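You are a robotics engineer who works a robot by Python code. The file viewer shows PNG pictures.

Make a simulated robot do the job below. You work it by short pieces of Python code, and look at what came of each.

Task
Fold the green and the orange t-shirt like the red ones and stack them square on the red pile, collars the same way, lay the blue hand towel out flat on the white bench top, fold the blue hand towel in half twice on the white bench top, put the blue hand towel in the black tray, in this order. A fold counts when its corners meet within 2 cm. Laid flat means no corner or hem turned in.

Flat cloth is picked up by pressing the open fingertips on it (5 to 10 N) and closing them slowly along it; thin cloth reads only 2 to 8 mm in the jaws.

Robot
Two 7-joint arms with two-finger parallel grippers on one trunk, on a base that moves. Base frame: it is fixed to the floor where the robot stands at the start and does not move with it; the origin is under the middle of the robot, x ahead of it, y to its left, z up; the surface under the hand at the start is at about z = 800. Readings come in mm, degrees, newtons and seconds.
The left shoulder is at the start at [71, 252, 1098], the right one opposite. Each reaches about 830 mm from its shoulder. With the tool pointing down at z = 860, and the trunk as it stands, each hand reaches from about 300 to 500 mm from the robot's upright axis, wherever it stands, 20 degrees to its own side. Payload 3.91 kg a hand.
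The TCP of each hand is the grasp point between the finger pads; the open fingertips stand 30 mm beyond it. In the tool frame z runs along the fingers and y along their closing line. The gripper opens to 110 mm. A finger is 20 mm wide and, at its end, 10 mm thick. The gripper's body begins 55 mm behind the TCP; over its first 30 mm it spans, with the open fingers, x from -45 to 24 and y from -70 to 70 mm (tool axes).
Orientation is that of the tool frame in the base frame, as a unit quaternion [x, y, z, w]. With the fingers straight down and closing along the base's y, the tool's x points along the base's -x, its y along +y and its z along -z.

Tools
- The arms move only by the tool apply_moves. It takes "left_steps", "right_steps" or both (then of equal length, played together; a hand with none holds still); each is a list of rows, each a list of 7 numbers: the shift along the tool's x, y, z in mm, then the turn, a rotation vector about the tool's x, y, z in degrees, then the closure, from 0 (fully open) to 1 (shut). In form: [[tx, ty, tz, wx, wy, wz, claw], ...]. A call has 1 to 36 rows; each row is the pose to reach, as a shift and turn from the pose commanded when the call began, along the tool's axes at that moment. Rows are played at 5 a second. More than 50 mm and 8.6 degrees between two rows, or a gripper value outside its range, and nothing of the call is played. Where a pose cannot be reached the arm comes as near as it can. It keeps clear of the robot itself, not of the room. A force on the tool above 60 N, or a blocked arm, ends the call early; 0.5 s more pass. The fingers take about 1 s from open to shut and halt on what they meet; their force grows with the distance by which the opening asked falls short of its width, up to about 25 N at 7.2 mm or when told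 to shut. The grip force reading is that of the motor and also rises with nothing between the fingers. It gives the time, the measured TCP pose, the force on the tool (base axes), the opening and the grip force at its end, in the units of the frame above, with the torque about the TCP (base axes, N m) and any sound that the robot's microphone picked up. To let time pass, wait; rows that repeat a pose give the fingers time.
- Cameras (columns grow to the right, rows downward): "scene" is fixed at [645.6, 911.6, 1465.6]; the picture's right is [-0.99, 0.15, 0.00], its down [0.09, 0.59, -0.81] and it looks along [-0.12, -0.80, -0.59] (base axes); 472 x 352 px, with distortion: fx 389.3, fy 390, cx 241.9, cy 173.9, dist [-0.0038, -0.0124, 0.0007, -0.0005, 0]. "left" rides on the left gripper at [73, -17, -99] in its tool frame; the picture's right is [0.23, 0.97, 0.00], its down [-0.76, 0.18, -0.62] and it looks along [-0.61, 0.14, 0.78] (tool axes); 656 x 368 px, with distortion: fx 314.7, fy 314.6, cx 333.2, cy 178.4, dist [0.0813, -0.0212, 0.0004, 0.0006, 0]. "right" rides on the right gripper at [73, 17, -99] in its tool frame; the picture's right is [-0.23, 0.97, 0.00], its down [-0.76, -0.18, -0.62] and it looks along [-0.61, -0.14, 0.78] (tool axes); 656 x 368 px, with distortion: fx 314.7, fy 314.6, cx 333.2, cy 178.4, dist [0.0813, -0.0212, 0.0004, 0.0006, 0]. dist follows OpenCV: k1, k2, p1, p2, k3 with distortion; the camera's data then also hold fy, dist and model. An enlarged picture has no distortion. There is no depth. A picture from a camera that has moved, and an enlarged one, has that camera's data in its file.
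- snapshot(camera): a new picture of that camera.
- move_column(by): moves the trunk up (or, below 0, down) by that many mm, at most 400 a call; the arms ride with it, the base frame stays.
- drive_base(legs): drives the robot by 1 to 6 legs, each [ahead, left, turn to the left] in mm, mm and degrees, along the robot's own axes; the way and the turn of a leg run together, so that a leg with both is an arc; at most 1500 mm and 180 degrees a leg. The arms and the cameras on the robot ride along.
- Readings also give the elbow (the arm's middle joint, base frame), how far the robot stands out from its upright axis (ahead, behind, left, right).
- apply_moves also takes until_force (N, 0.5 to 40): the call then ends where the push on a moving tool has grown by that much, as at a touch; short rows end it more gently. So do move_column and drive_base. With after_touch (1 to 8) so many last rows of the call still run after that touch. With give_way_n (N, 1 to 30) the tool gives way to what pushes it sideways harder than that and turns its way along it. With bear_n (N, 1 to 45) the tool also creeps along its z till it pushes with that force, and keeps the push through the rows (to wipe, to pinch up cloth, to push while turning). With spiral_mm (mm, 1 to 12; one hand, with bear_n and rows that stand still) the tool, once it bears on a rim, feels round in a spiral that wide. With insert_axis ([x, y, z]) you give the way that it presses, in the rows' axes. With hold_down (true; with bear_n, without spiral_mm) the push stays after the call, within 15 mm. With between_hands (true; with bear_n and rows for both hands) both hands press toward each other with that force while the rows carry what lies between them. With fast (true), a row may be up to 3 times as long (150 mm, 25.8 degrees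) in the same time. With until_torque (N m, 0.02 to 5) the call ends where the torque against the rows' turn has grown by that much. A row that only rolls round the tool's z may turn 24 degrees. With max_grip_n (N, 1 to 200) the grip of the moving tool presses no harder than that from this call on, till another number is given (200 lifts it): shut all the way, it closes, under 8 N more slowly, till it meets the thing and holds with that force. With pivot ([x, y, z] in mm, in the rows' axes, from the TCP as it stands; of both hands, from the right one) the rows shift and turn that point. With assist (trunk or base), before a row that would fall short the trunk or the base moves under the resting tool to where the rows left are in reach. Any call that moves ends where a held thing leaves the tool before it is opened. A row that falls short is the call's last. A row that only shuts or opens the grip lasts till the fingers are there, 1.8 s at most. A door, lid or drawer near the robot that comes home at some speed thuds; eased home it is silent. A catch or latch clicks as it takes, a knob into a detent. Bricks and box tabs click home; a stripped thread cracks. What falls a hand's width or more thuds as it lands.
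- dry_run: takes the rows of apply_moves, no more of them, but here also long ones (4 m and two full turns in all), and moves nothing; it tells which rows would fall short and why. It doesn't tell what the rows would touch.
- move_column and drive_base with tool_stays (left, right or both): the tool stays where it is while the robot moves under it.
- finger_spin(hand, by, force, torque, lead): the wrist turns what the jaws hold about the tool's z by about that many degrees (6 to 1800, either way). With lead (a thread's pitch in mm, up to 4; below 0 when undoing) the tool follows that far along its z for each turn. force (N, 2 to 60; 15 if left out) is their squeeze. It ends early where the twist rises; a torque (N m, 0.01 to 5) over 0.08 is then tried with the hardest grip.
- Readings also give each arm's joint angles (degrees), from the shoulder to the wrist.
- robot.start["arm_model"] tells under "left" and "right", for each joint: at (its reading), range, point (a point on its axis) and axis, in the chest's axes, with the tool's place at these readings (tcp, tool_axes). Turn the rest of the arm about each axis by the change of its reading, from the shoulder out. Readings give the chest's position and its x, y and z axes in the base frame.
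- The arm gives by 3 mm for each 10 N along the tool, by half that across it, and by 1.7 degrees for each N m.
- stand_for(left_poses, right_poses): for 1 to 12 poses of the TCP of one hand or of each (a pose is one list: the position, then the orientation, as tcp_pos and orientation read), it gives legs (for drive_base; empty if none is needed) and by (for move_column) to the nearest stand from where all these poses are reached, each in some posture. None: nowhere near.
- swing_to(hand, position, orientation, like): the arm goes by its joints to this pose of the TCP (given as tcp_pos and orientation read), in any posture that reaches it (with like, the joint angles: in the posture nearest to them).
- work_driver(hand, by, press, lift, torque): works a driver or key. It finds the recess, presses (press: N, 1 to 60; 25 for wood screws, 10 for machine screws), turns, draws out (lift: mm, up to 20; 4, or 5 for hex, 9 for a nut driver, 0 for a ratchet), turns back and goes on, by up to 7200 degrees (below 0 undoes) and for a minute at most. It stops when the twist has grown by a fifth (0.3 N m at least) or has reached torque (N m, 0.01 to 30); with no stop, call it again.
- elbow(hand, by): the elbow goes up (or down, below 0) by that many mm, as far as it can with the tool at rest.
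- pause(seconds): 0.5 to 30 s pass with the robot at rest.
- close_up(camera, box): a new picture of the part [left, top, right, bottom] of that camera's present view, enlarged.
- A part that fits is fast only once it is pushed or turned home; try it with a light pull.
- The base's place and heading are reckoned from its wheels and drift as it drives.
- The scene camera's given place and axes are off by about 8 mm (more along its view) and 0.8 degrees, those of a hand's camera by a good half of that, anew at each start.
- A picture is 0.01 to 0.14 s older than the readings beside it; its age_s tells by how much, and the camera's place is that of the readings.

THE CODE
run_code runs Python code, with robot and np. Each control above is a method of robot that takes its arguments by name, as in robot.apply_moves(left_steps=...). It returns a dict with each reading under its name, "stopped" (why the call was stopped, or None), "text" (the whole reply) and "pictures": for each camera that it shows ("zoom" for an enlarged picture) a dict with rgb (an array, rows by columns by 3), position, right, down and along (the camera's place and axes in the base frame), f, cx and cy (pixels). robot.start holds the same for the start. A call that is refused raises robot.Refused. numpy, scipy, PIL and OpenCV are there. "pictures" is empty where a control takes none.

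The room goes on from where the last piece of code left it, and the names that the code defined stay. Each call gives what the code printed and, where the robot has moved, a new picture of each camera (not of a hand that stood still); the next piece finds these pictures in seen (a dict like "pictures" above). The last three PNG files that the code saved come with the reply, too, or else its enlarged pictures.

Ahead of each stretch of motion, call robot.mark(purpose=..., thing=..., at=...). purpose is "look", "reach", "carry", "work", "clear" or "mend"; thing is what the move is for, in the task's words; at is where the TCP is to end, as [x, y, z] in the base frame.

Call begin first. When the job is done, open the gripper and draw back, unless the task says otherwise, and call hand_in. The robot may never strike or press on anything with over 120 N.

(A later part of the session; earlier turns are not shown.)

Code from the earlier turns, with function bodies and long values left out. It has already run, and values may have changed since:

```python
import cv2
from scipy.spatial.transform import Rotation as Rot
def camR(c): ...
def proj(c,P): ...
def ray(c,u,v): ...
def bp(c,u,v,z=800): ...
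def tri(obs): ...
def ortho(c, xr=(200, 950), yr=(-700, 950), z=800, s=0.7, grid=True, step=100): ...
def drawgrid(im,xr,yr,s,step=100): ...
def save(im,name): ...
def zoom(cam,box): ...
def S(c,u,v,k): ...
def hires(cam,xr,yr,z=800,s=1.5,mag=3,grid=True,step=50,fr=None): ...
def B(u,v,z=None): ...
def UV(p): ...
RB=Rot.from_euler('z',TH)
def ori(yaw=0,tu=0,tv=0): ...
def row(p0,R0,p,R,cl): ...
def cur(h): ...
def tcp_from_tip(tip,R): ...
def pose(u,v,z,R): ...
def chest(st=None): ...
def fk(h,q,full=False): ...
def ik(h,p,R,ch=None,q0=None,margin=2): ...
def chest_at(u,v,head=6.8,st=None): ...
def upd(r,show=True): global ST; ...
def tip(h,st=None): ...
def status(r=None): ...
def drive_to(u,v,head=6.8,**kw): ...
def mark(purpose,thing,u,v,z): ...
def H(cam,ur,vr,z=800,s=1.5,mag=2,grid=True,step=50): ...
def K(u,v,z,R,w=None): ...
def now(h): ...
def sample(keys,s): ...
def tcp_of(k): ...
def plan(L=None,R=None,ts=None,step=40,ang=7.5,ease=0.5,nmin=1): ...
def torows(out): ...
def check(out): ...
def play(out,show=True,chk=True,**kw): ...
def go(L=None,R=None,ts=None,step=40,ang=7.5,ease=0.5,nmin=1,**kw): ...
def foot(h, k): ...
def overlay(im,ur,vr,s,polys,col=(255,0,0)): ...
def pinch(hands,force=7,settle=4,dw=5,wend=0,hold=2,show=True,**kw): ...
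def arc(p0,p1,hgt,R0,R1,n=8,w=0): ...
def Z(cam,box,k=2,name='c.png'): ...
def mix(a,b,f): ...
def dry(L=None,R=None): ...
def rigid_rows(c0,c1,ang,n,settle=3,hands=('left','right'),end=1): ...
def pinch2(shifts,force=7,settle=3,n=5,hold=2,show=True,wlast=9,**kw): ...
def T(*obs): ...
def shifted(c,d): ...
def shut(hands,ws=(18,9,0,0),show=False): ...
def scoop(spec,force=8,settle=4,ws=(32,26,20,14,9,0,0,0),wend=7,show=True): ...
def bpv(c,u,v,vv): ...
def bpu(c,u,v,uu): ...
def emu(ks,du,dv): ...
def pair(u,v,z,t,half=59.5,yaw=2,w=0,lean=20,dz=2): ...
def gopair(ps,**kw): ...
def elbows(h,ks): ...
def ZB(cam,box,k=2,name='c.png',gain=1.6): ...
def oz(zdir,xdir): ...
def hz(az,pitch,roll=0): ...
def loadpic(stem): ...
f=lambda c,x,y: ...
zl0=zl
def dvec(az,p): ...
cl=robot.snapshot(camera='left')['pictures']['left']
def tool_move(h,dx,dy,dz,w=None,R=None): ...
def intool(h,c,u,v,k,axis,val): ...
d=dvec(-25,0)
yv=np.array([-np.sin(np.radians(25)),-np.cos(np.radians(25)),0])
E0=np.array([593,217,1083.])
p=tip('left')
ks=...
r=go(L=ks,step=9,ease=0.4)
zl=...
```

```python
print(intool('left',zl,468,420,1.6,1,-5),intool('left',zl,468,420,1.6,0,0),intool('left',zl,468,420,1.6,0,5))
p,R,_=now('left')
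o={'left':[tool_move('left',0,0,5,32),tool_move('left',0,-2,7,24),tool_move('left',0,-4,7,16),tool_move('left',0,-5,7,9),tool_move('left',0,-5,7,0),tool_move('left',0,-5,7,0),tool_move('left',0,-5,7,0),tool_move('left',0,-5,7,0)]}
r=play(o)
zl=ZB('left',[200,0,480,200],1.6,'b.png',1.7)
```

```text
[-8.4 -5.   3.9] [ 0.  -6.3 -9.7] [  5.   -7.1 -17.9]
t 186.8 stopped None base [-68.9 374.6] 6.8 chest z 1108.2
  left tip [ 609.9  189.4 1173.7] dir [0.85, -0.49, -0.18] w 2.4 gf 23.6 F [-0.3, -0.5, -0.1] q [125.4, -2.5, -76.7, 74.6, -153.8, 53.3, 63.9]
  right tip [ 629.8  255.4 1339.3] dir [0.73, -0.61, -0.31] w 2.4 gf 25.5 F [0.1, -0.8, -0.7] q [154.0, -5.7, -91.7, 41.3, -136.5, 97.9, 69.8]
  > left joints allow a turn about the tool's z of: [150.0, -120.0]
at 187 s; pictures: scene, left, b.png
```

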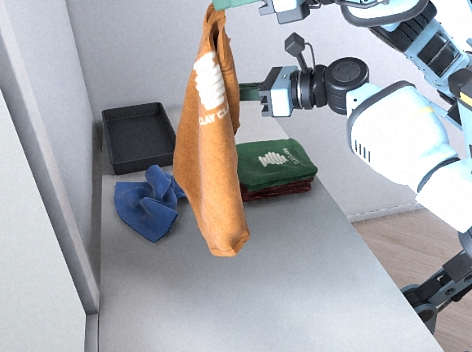

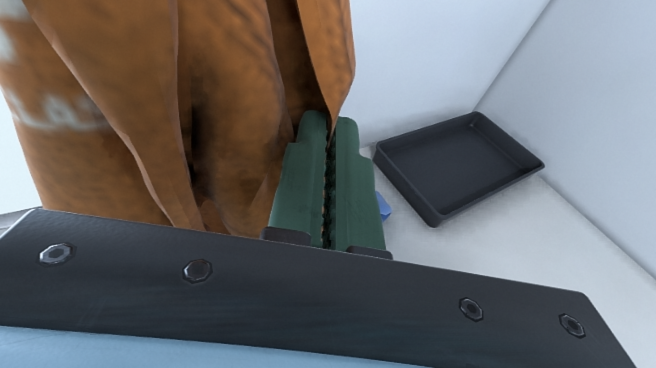

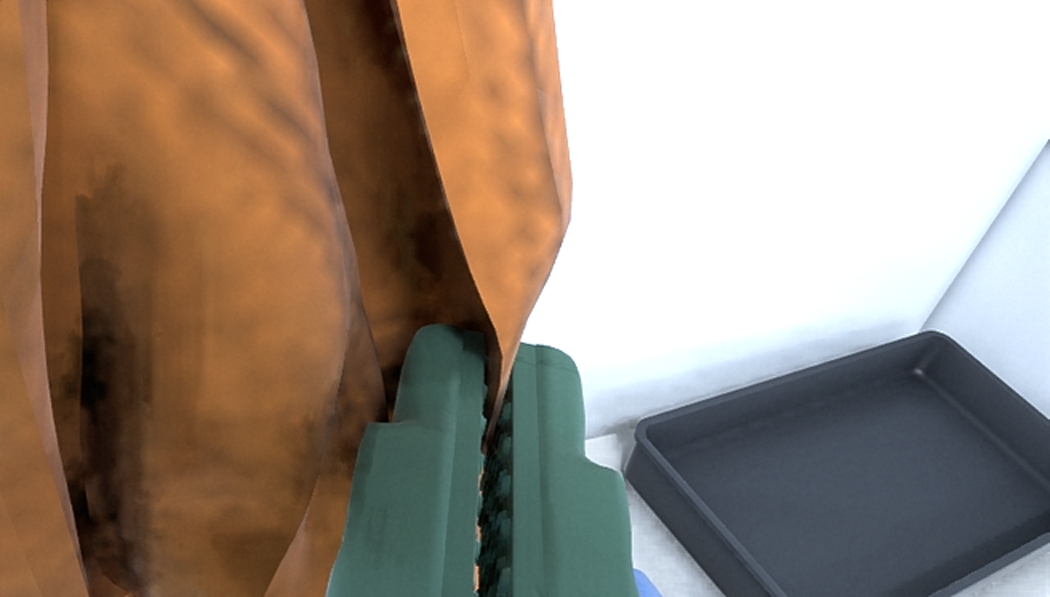

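```python
mark('carry','orange t-shirt: hang it from the left hand',470,430,1360)
pR,RR,_=now('right'); pL,RL,_=now('left')
kr=[K(*pR,RR,25),K(585,215,1385,hz(0,18),40),K(520,120,1370,hz(40,20),45),K(450,60,1250,hz(60,18),45)]
kl=[K(*pL,RL,0),K(600,200,1178,hz(-32,14),0),K(560,290,1215,ori(75,42,-22),0),K(490,430,1335,ori(90,35,0),0)]
o=plan(L=kl,R=kr,ts=[0,0.5,1.5,2.8,4.2],step=36,ang=8,ease=0.4)
print(len(o['left']),check(o))
```

```text
40 every row is in reach
at 187 s; pictures: scene
```

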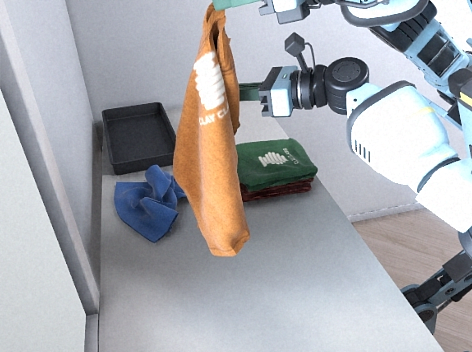

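```python
r=play(o,chk=False)
zs=ZB('scene',[230,0,472,200],2.2,'a.png',0.9)
```

```text
t 196.2 stopped None base [-68.9 374.6] 6.8 chest z 1107.5
  left tip [ 490.5  429.9 1334.5] dir [0.57, 0.0, -0.82] w 2.4 gf 23.2 F [0.1, -0.8, -1.0] q [165.1, 8.3, -82.2, 58.9, -86.0, 103.2, -38.1]
  right tip [ 449.5   59.9 1250.6] dir [0.47, 0.82, -0.31] w 46.0 gf 0.0 F [-0.1, -0.1, -0.4] q [119.9, 73.0, -49.2, 95.5, -48.2, 67.5, -28.7]
  > left joints allow a turn about the tool's z of: [130.0, -210.0]
  > right joints allow a turn about the tool's z of: [210.0, -150.0]
at 196 s; pictures: scene, right, left, a.png
```

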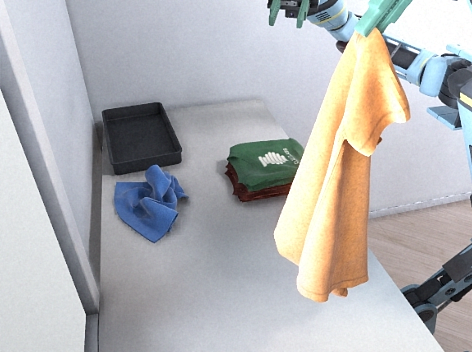

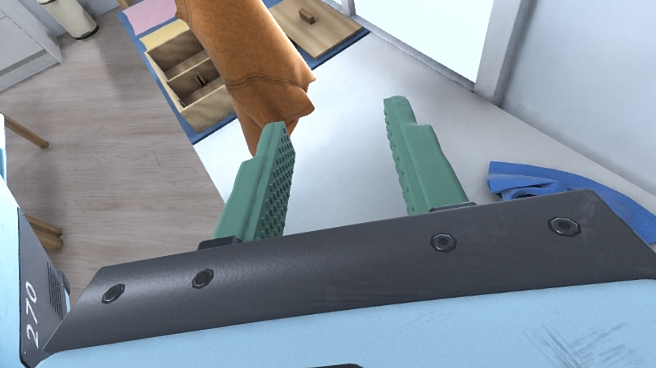

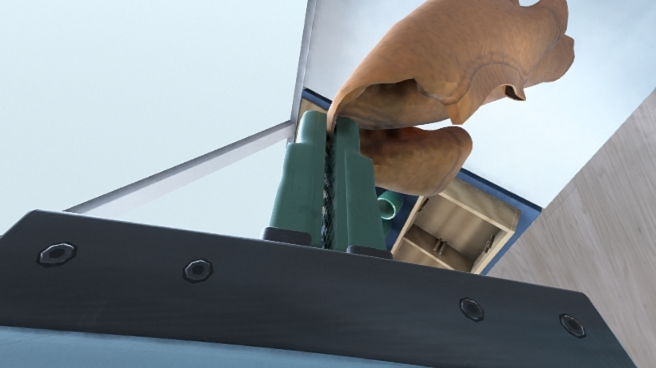

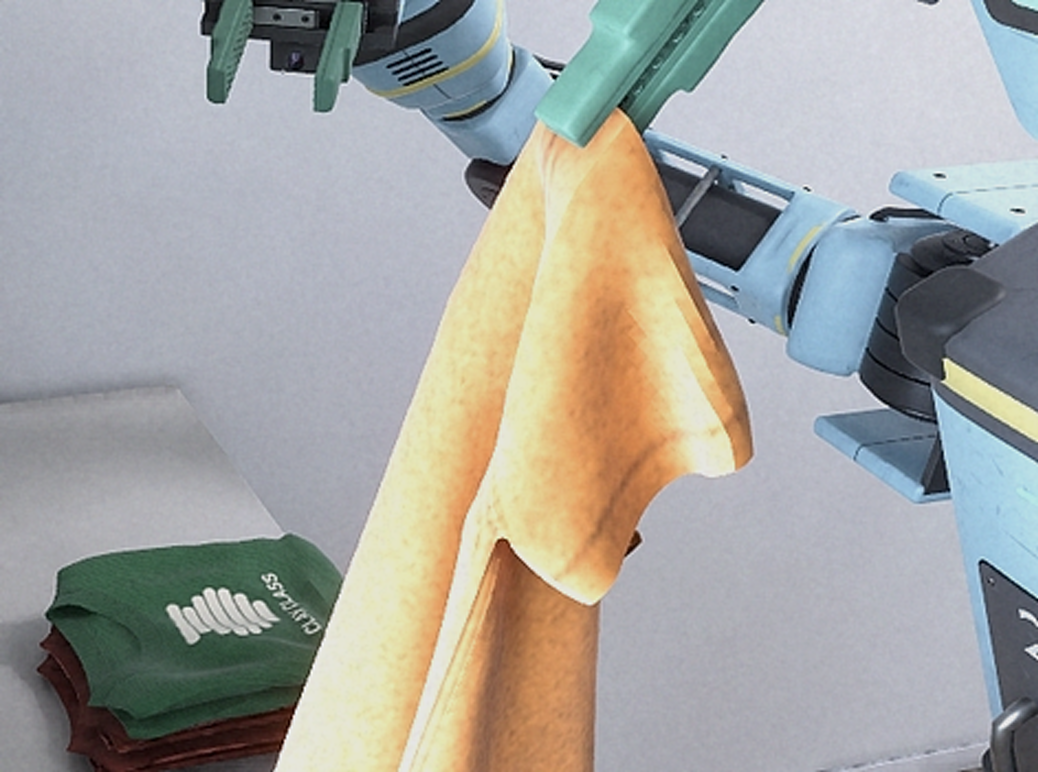

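```python
zl=ZB('left',[320,0,600,200],2,'a.png',1.3); zr=ZB('right',[160,0,340,165],1.8,'b.png',1.5)
```

```text
at 200 s; pictures: a.png, b.png
```

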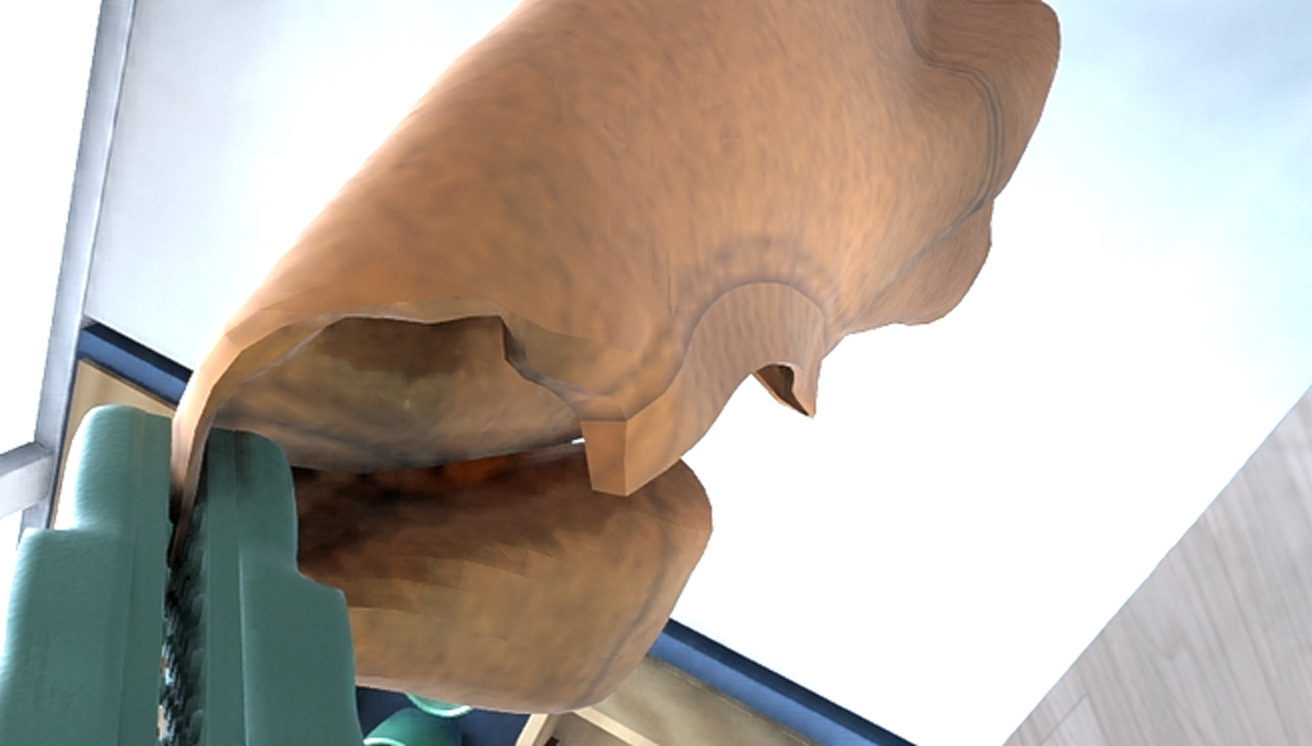

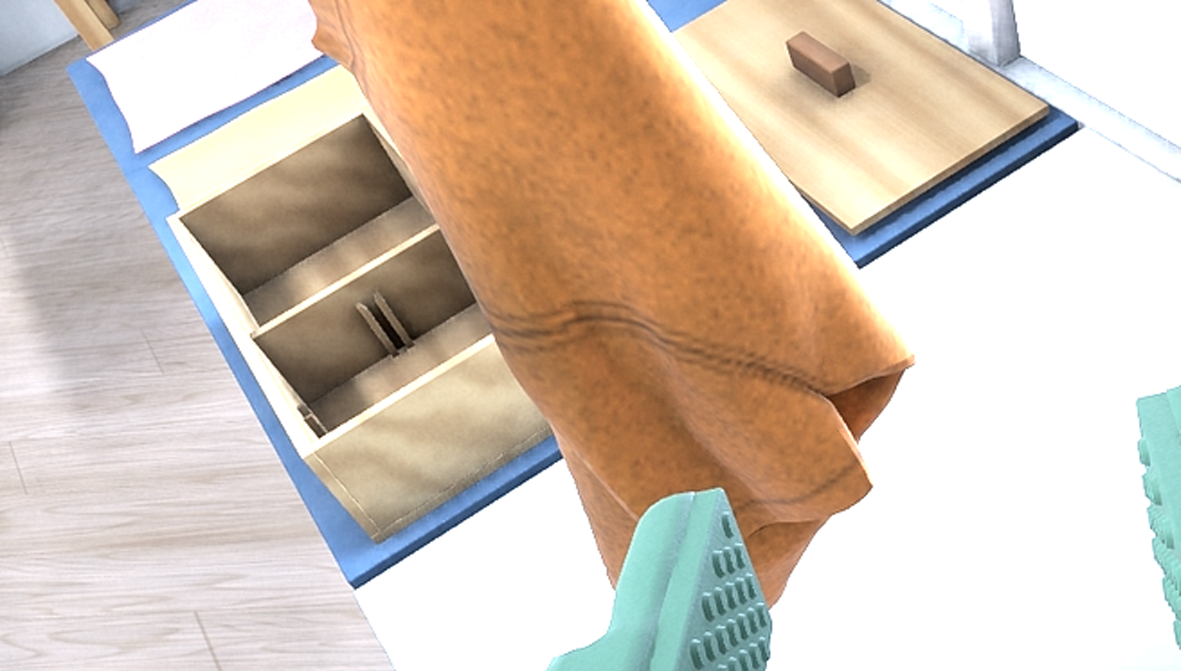

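```python
print('collar L',T((zl,815,415,2),(zr,318,45,1.8)))
print('seam',T((zl,993,200,2),(zr,490,322,1.8)))
for a in ((995,150),(980,85),(930,62),(905,10)):
    best=min(((T((zl,*a,2),(zr,x,y,1.8)),(x,y)) for x,y in ((505,330),(520,331),(540,327),(560,320),(580,313),(600,311),(630,320),(660,335),(700,355),(750,370),(800,385))),key=lambda t:t[0][1][0]); print(a,best)
```

```text
collar L (array([ 440.5,  439.4, 1175.2]), [3.4, 3.4])
seam (array([ 435.4,  402.7, 1086. ]), [5.5, 5.5])
(995, 150) ((array([ 439.5,  393. , 1086.3]), [3.9, 3.9]), (505, 330))
(980, 85) ((array([ 446.4,  381.7, 1090.1]), [0.4, 0.4]), (520, 331))
(930, 62) ((array([ 459.7,  380.8, 1086.3]), [1.1, 1.1]), (560, 320))
(905, 10) ((array([ 468.1,  372.6, 1090. ]), [1.0, 1.0]), (580, 313))
at 200 s; pictures: none, as the robot has not moved
```

```python
def rotz(R,a): return Rot.from_euler('z',a,degrees=True)*R
res=[]
for zL,t,phi,roll,uL,vL in [(zL,t,phi,roll,uL,vL) for zL,t in ((1330,55),(1330,45),(1280,45)) for phi,roll in ((20,0),(35,0),(50,0),(25,20)) for uL,vL in ((560,400),(600,400),(600,330),(560,330),(600,470))]:
    RL=rotz(ori(90+roll,t),phi); kL=K(uL,vL,zL,RL,0)
    q,e1,e2=ik('left',tcp_of(kL),RL)
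    if e1>1 or e2>1: continue
    off=Rot.from_euler('z',phi+roll,degrees=True).apply([-55,-27,-249]); G=np.array([uL,vL,zL])+off
    az=-45+phi+roll+20
    k1=K(*(G-50*dvec(az,8)),hz(az,8),40); k2=K(*(G+20*dvec(az,8)),hz(az,8),40)
    q2,f1,f2=ik('right',tcp_of(k1),k1[1])
    if f1>1 or f2>1: continue
    tx=dry(L=[kL,kL,kL],R=[K(480,150,1150,hz(30,12),40),k1,k2])
    print(zL,t,phi,roll,uL,vL,'az',az,q.round(),q2.round(),tx[:90])
```

```text
1330 55 20 0 560 400 az -5 [ 165.   -4.  -96.   52. -102.   95.  -22.] [ 132.   12.  -96.  123. -159.  113.  104.] every row is in reach
1330 55 20 0 600 400 az -5 [ 162.  -11.  -97.   35. -103.   90.  -31.] [ 130.   13.  -95.  117. -162.  106.  100.] every row is in reach
1330 55 20 0 600 470 az -5 [ 163.    4.  -97.   53. -104.   91.  -27.] [ 129.    1.  -94.  105. -162.  107.   99.] every row is in reach
1330 55 35 0 560 400 az 10 [ 164.  -19. -100.   26. -105.  101.  -24.] [ 139.   26. -104.  131. -162.   90.  105.] left hand would fall short: row 1, 2, 3 (row 1: the arm would meet the robot's body; short
1330 55 35 0 600 470 az 10 [ 161.   -9.  -97.   32. -111.   98.  -26.] [ 135.   15. -101.  115. -162.   87.  102.] every row is in reach
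1330 55 25 20 600 470 az 20 [ 163.    0.  -99.   48. -104.   93.   -6.] [ 161.   11. -129.  118. -162.   62.  131.] every row is in reach
1330 45 20 0 560 400 az -5 [164. -11. -93.  33. -97.  99. -33.] [ 132.   12.  -96.  123. -159.  113.  104.] every row is in reach
1330 45 20 0 600 470 az -5 [ 161.   -4.  -92.   32. -101.   96.  -40.] [ 129.    1.  -94.  105. -162.  107.   99.] every row is in reach
1330 45 25 20 600 470 az 20 [ 161.  -10.  -95.   23. -100.   97.  -20.] [ 161.   11. -129.  118. -162.   62.  131.] every row is in reach
1280 45 20 0 560 400 az -5 [ 160.   -3.  -91.   52. -100.   98.  -21.] [ 130.   10. -104.  123. -162.  113.  111.] every row is in reach
1280 45 20 0 600 400 az -5 [ 158.  -10.  -94.   34. -100.   94.  -31.] [ 132.   11. -106.  117. -162.  105.  110.] every row is in reach
1280 45 20 0 560 330 az -5 [ 160.  -21.  -93.   26. -100.   97.  -29.] [ 136.   22. -111.  133. -162.  108.  115.] left hand would fall short: row 1, 2, 3 (row 1: the arm would meet the robot's body; short
1280 45 20 0 600 470 az -5 [ 157.    4.  -91.   52. -103.   95.  -28.] [ 129.    0. -102.  105. -162.  106.  107.] every row is in reach
1280 45 35 0 560 400 az 10 [ 160.  -15.  -97.   32. -100.  104.  -19.] [ 154.   15. -128.  131. -162.   86.  131.] left hand would fall short: row 1, 2, 3 (row 1: the arm would meet the robot's body; short
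1280 45 35 0 600 470 az 10 [ 157.   -7.  -94.   34. -106.  101.  -24.] [ 142.    9. -116.  115. -162.   84.  118.] right hand would fall short: row 2 (row 2: joint 5 at its end (1 is at the shoulder); shor
at 203 s; pictures: scene
```

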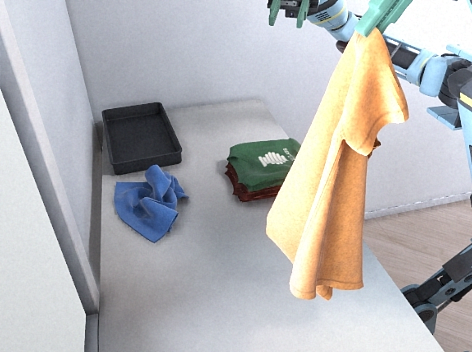

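```python
RL=rotz(ori(105,55),28); G=np.array([578,413,1081.])
kl=[K(560,455,1332,rotz(ori(98,46),14),0),K(600,470,1330,RL,0)]
kr=[K(470,220,1170,hz(38,15),42),K(*(G-75*dvec(15,14)+[0,0,12]),hz(15,14),42)]
mark('reach','orange t-shirt: second shoulder',*G)
r=go(L=kl,R=kr,step=26,ang=5,ease=1)
if r:
    upd(robot.pause(seconds=1.5),False)
    zl=ZB('left',[280,0,620,240],2,'a.png',1.3); zr=ZB('right',[180,0,480,200],1.8,'b.png',1.5)
```

```text
t 207.9 stopped None base [-68.9 374.6] 6.8 chest z 1106.9
  left tip [ 599.7  470.  1329.8] dir [0.73, 0.38, -0.57] w 2.4 gf 23.7 F [0.1, -0.2, -1.2] q [162.1, -1.7, -96.9, 44.8, -107.1, 95.1, -10.2]
  right tip [ 507.5  395.6 1111.1] dir [0.94, 0.26, -0.24] w 43.2 gf 0.1 F [-0.3, -0.3, -0.4] q [118.4, 19.6, -76.0, 119.4, -159.8, 88.2, 76.9]
  > left joints allow a turn about the tool's z of: [160.0, -180.0]
  > right joints allow a turn about the tool's z of: [100.0, -290.0]
at 209 s; pictures: scene, right, left, a.png, b.png
```

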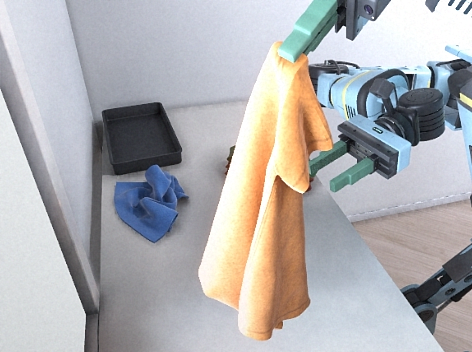

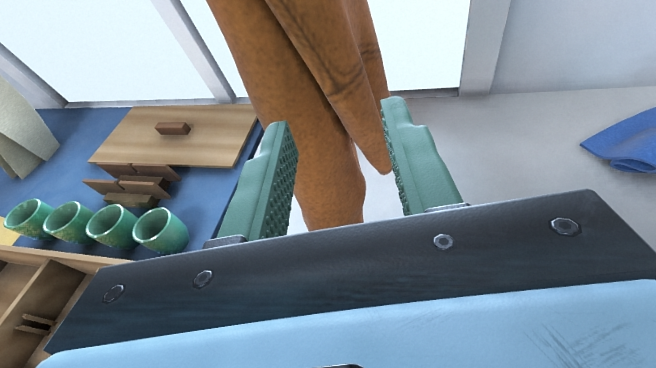

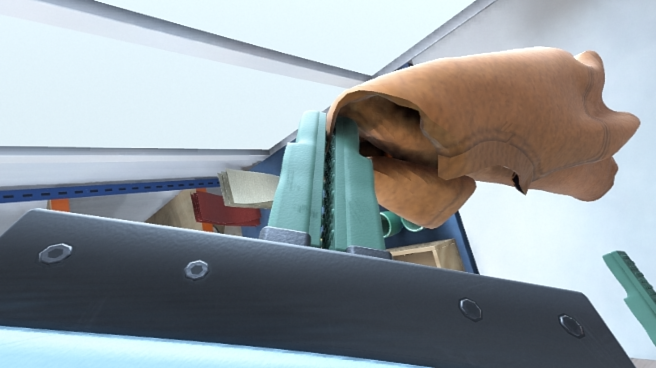

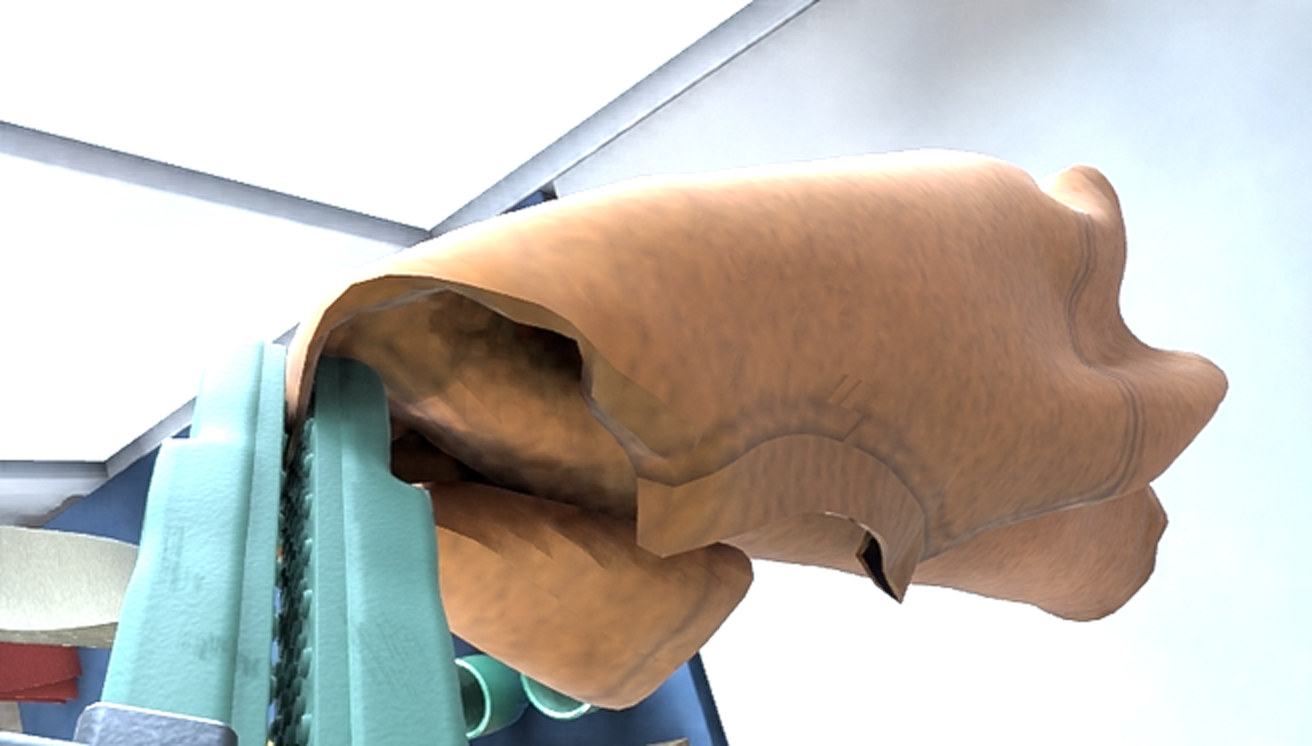

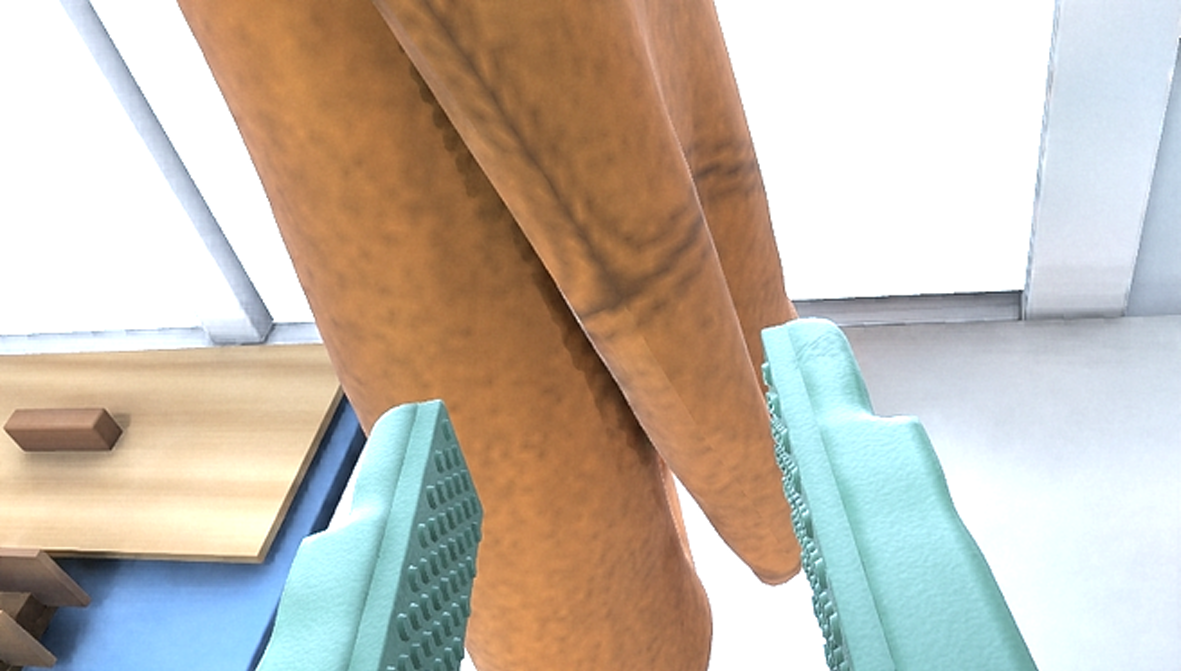

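```python
p,R,_=now('right')
for a,b in (((1118,492),(615,295)),((1135,430),(695,215)),((1100,372),(700,200))):
    P,e=T((zl,*a,2),(zr,*b,1.8)); print(P,e,R.inv().apply(B(*P)-B(*p)))
```

```text
[ 565.5  412.4 1089.7] [2.0, 2.0] [-6.3 -1.  63.9]
[ 580.1  401.3 1095.5] [4.6, 4.6] [ 2.  13.6 73.3]
[ 598.5  404.7 1086.3] [4.6, 4.6] [-2.4 15.3 93.7]
at 209 s; pictures: none, as the robot has not moved
```

```python
r=go(R=[tool_move('right',-4,3,45,40),tool_move('right',-5,4,84,38)],step=14,ease=0.7)
if r: zl=ZB('left',[280,0,656,260],2,'a.png',1.3); zr=ZB('right',[180,0,480,200],1.8,'b.png',1.5)
```

```text
t 211.6 stopped None base [-68.9 374.6] 6.8 chest z 1106.9
  left tip [ 599.6  470.  1329.9] dir [0.73, 0.38, -0.57] w 2.4 gf 23.5 F [0.1, -0.4, -1.3] q [162.1, -1.7, -96.9, 44.8, -107.1, 95.1, -10.2]
  right tip [ 586.2  412.2 1085.5] dir [0.94, 0.25, -0.24] w 36.8 gf 0.0 F [-0.4, -0.3, -0.4] q [116.2, 16.3, -78.4, 102.9, -163.2, 75.0, 74.3]
  > right joints allow a turn about the tool's z of: [100.0, -310.0]
at 212 s; pictures: scene, right, a.png, b.png
```

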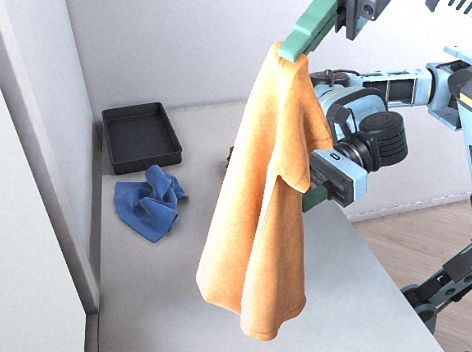

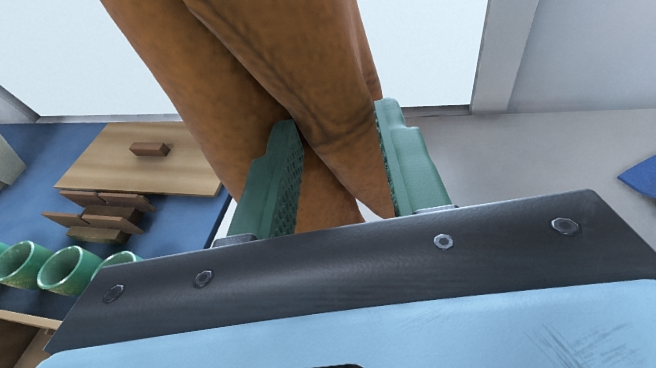

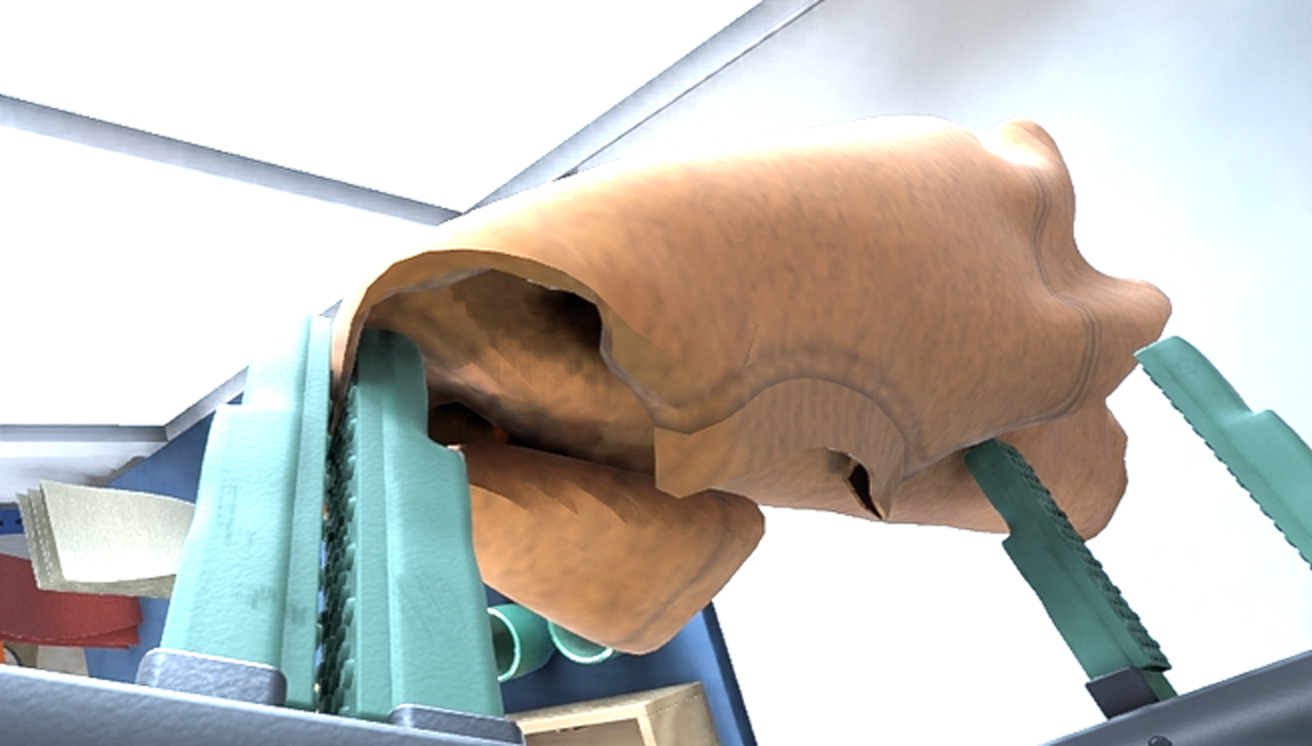

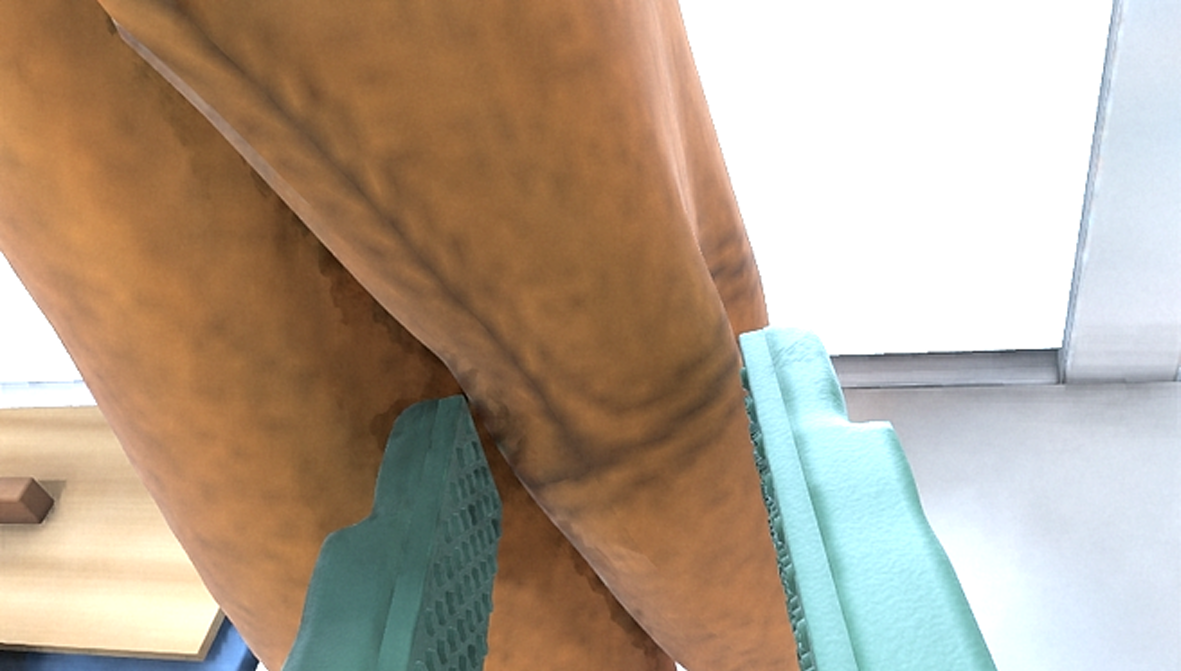

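```python
shut(['right'],(26,16,9,0,0,0),show=True)
mark('work','orange t-shirt: spread it by the shoulders',600,395,1310)
kl=[K(600,495,1325,rotz(ori(98,52,-5),16),0),K(605,525,1310,ori(92,50,-12),0),K(610,530,1290,ori(90,50,-15),0)]
kr=[K(590,350,1112,hz(32,24),0),K(600,280,1200,ori(-115,42,30),0),K(610,260,1288,ori(-90,50,15),0)]
o=plan(L=kl,R=kr,step=24,ang=6,ease=0.6)
print([round(float(np.linalg.norm(a[0]-b[0]))) for a,b in zip(o['left'],o['right'])]); print(check(o))
```

```text
t 221.6 stopped None base [-68.9 374.6] 6.8 chest z 1106.9
  left tip [ 599.6  470.1 1329.9] dir [0.73, 0.38, -0.57] w 2.4 gf 23.2 F [0.1, -0.2, -1.2] q [162.1, -1.7, -96.9, 44.8, -107.1, 95.1, -10.2]
  right tip [ 586.7  411.7 1085.4] dir [0.94, 0.25, -0.24] w 2.4 gf 6.6 F [-0.2, -0.2, -0.5] q [116.2, 16.3, -78.4, 102.8, -163.2, 74.8, 74.3]
  > right joints allow a turn about the tool's z of: [100.0, -310.0]
[252, 253, 254, 255, 257, 259, 260, 262, 265, 267, 269, 268, 268, 268, 269, 269, 270, 270, 270, 270]
every row is in reach
at 222 s; pictures: scene, right
```

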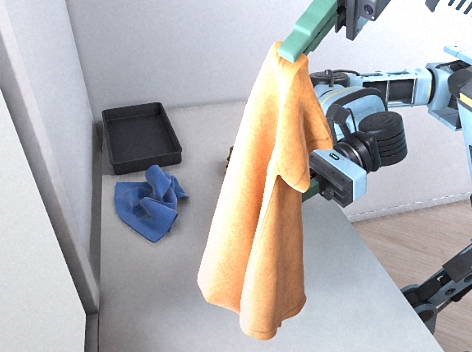

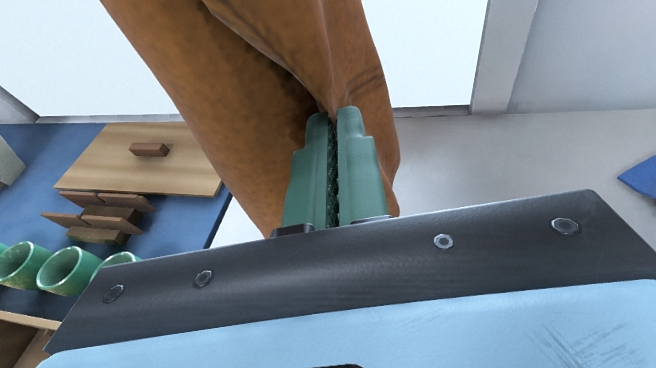

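```python
r=play(o,chk=False)
zs=ZB('scene',[120,0,472,352],2.2,'a.png',0.85)
```

```text
t 226.0 stopped None base [-68.9 374.6] 6.8 chest z 1108.3
  left tip [ 610.3  530.2 1290.6] dir [0.76, -0.22, -0.61] w 2.4 gf 23.9 F [-0.2, -0.3, -0.5] q [151.1, 29.5, -80.7, 72.9, -96.7, 75.6, -42.4]
  right tip [ 609.3  260.4 1288.4] dir [0.76, 0.23, -0.61] w 2.4 gf 6.5 F [-0.3, -0.1, -0.7] q [149.7, 24.8, -78.4, 71.9, -99.5, 76.6, -39.3]
  > left joints allow a turn about the tool's z of: [130.0, -210.0]
  > right joints allow a turn about the tool's z of: [210.0, -130.0]
at 226 s; pictures: scene, right, left, a.png
```

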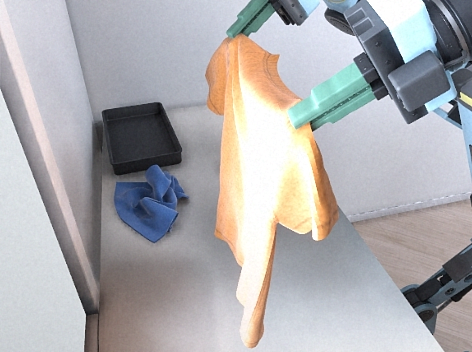

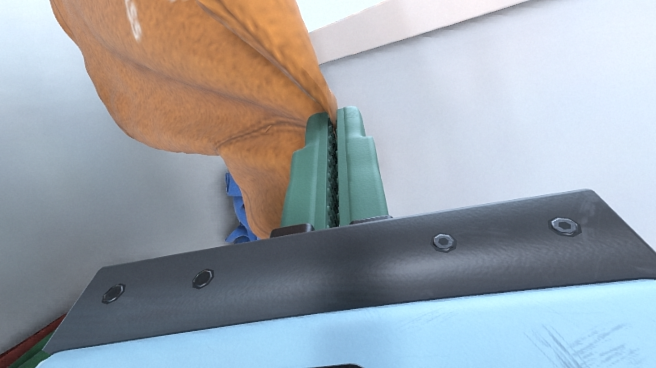

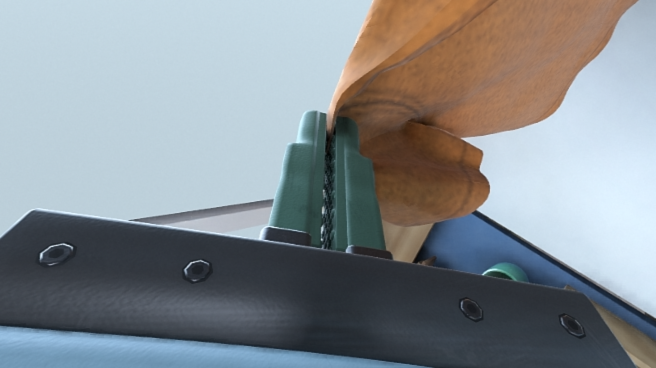

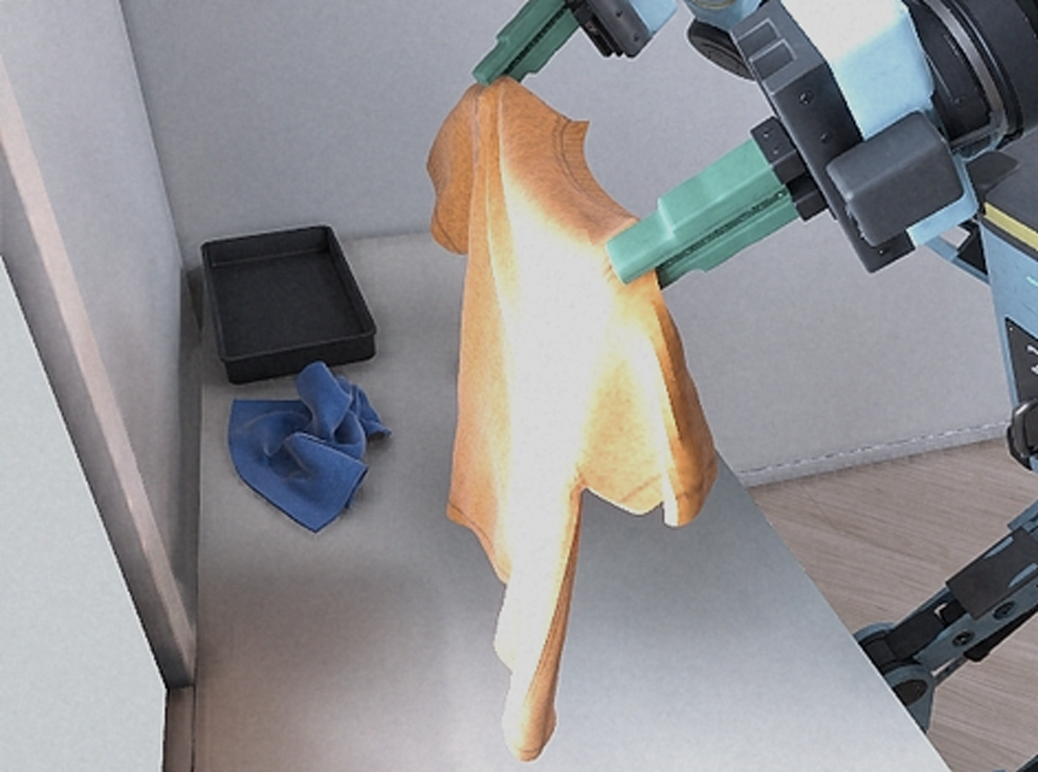

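```python
def rollz(R,a): return R*Rot.from_euler('z',a,degrees=True)
def sh(u,z,t,roll,vc=395,half=136,lean=15):
    return (K(u,vc+half,z+2,rollz(ori(90,t,-lean),roll),0),K(u,vc-half,z,rollz(ori(-90,t,lean),-roll),0))
print(np.round(RB.inv().apply(sh(600,1200,50,30)[0][1].apply([-1,0,0])),2).tolist(),np.round(RB.inv().apply(sh(600,1200,50,30)[1][1].apply([-1,0,0])),2).tolist())
ps=[sh(720,1268,62,15),sh(778,1228,68,25),sh(735,1170,64,30),sh(600,1040,52,30),sh(470,925,42,30)]
o=plan(L=[p[0] for p in ps],R=[p[1] for p in ps],step=30,ang=6,ease=0.4); print(len(o['left']),check(o))
ps2=[sh(365,850,38,25),sh(350,815,35,10)]
print(dry(L=[p[0] for p in ps+ps2],R=[p[1] for p in ps+ps2]))
```

```text
[0.41, 0.89, 0.18] [0.41, -0.89, 0.18]
28 every row is in reach
left hand would fall short: row 6, 7 (row 6: joint 4 at its end (1 is at the shoulder); short by 19.0 mm and 1.0 degrees; the last pose is in reach with the trunk moved by 50.0 mm; with assist the robot looks for a place from which the rows are in reach)
at 228 s; pictures: scene
```

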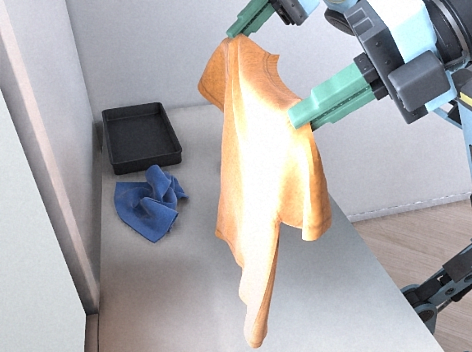

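```python
mark('work','orange t-shirt: lay it flat, face down',450,395,945)
r=play(o,chk=False)
zs=ZB('scene',[120,130,472,352],2.2,'a.png',0.9)
```

```text
t 234.3 stopped None base [-68.9 374.6] 6.8 chest z 1107.5
  left tip [469.5 531.  926.5] dir [0.66, -0.24, -0.71] w 2.4 gf 23.3 F [0.3, -0.3, -0.5] q [123.3, 53.0, -96.8, 130.2, -132.2, 64.4, -31.5]
  right tip [469.7 257.2 924.9] dir [0.66, 0.23, -0.71] w 2.4 gf 6.2 F [-0.2, 0.1, -0.4] q [123.7, 45.5, -97.3, 128.5, -133.3, 68.1, -26.7]
  > left joints allow a turn about the tool's z of: [170.0, -260.0]
  > right joints allow a turn about the tool's z of: [250.0, -180.0]
at 234 s; pictures: scene, right, left, a.png
```

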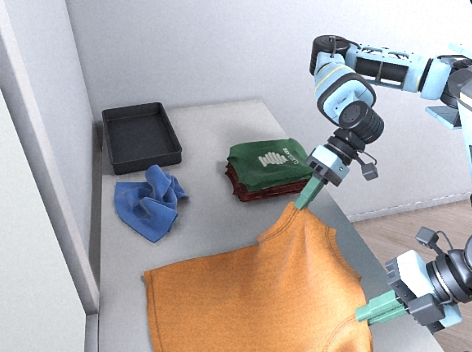

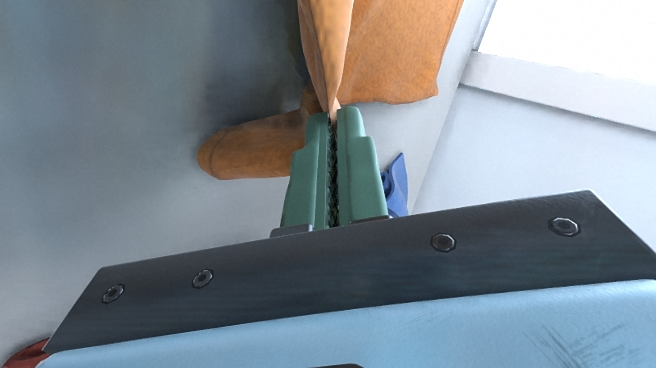

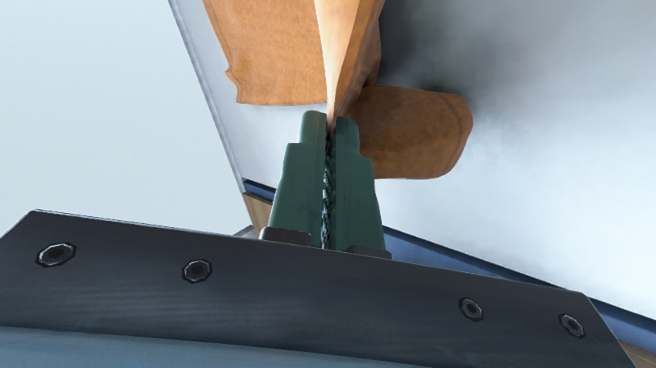

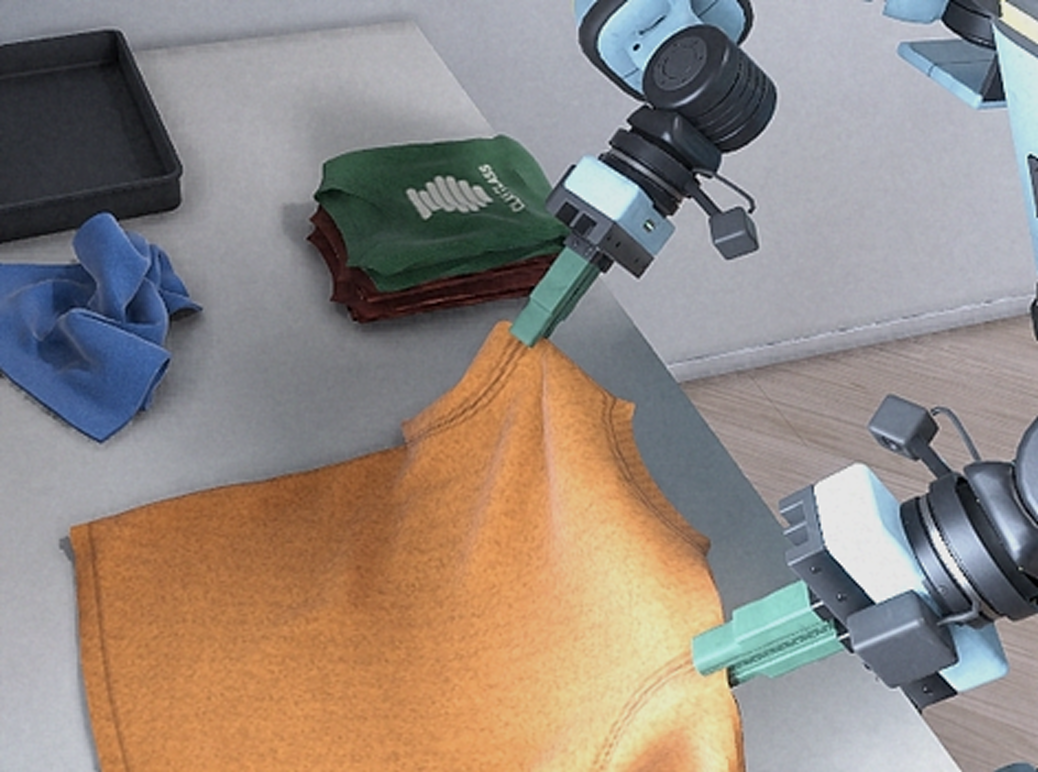

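```python
zl=ZB('left',[320,40,520,200],1.6,'a.png',1.5); zr=ZB('right',[160,50,360,210],1.6,'b.png',1.5)
cl=robot.snapshot(camera='left')['pictures']['left']; cr=robot.snapshot(camera='right')['pictures']['right']
for z in (803,815,830):
    print(z,'L',[UV(bp(cl,*p,z))[:2].round() for p in ((466,96),(473,122),(450,172))],'R',[UV(bp(cr,*p,z))[:2].round() for p in ((197,158),(215,134),(220,179))])
save(H('scene',(280,900),(100,600),s=1.3,mag=3,z=803),'c.png')
```

```text
803 L [array([467., 547.]), array([462., 566.]), array([480., 608.])] R [array([464., 193.]), array([477., 211.]), array([483., 172.])]
815 L [array([461., 544.]), array([456., 562.]), array([474., 602.])] R [array([458., 199.]), array([470., 216.]), array([476., 179.])]
830 L [array([454., 540.]), array([450., 556.]), array([466., 594.])] R [array([451., 206.]), array([462., 222.]), array([468., 188.])]
at 236 s; pictures: a.png, b.png, c.png
```

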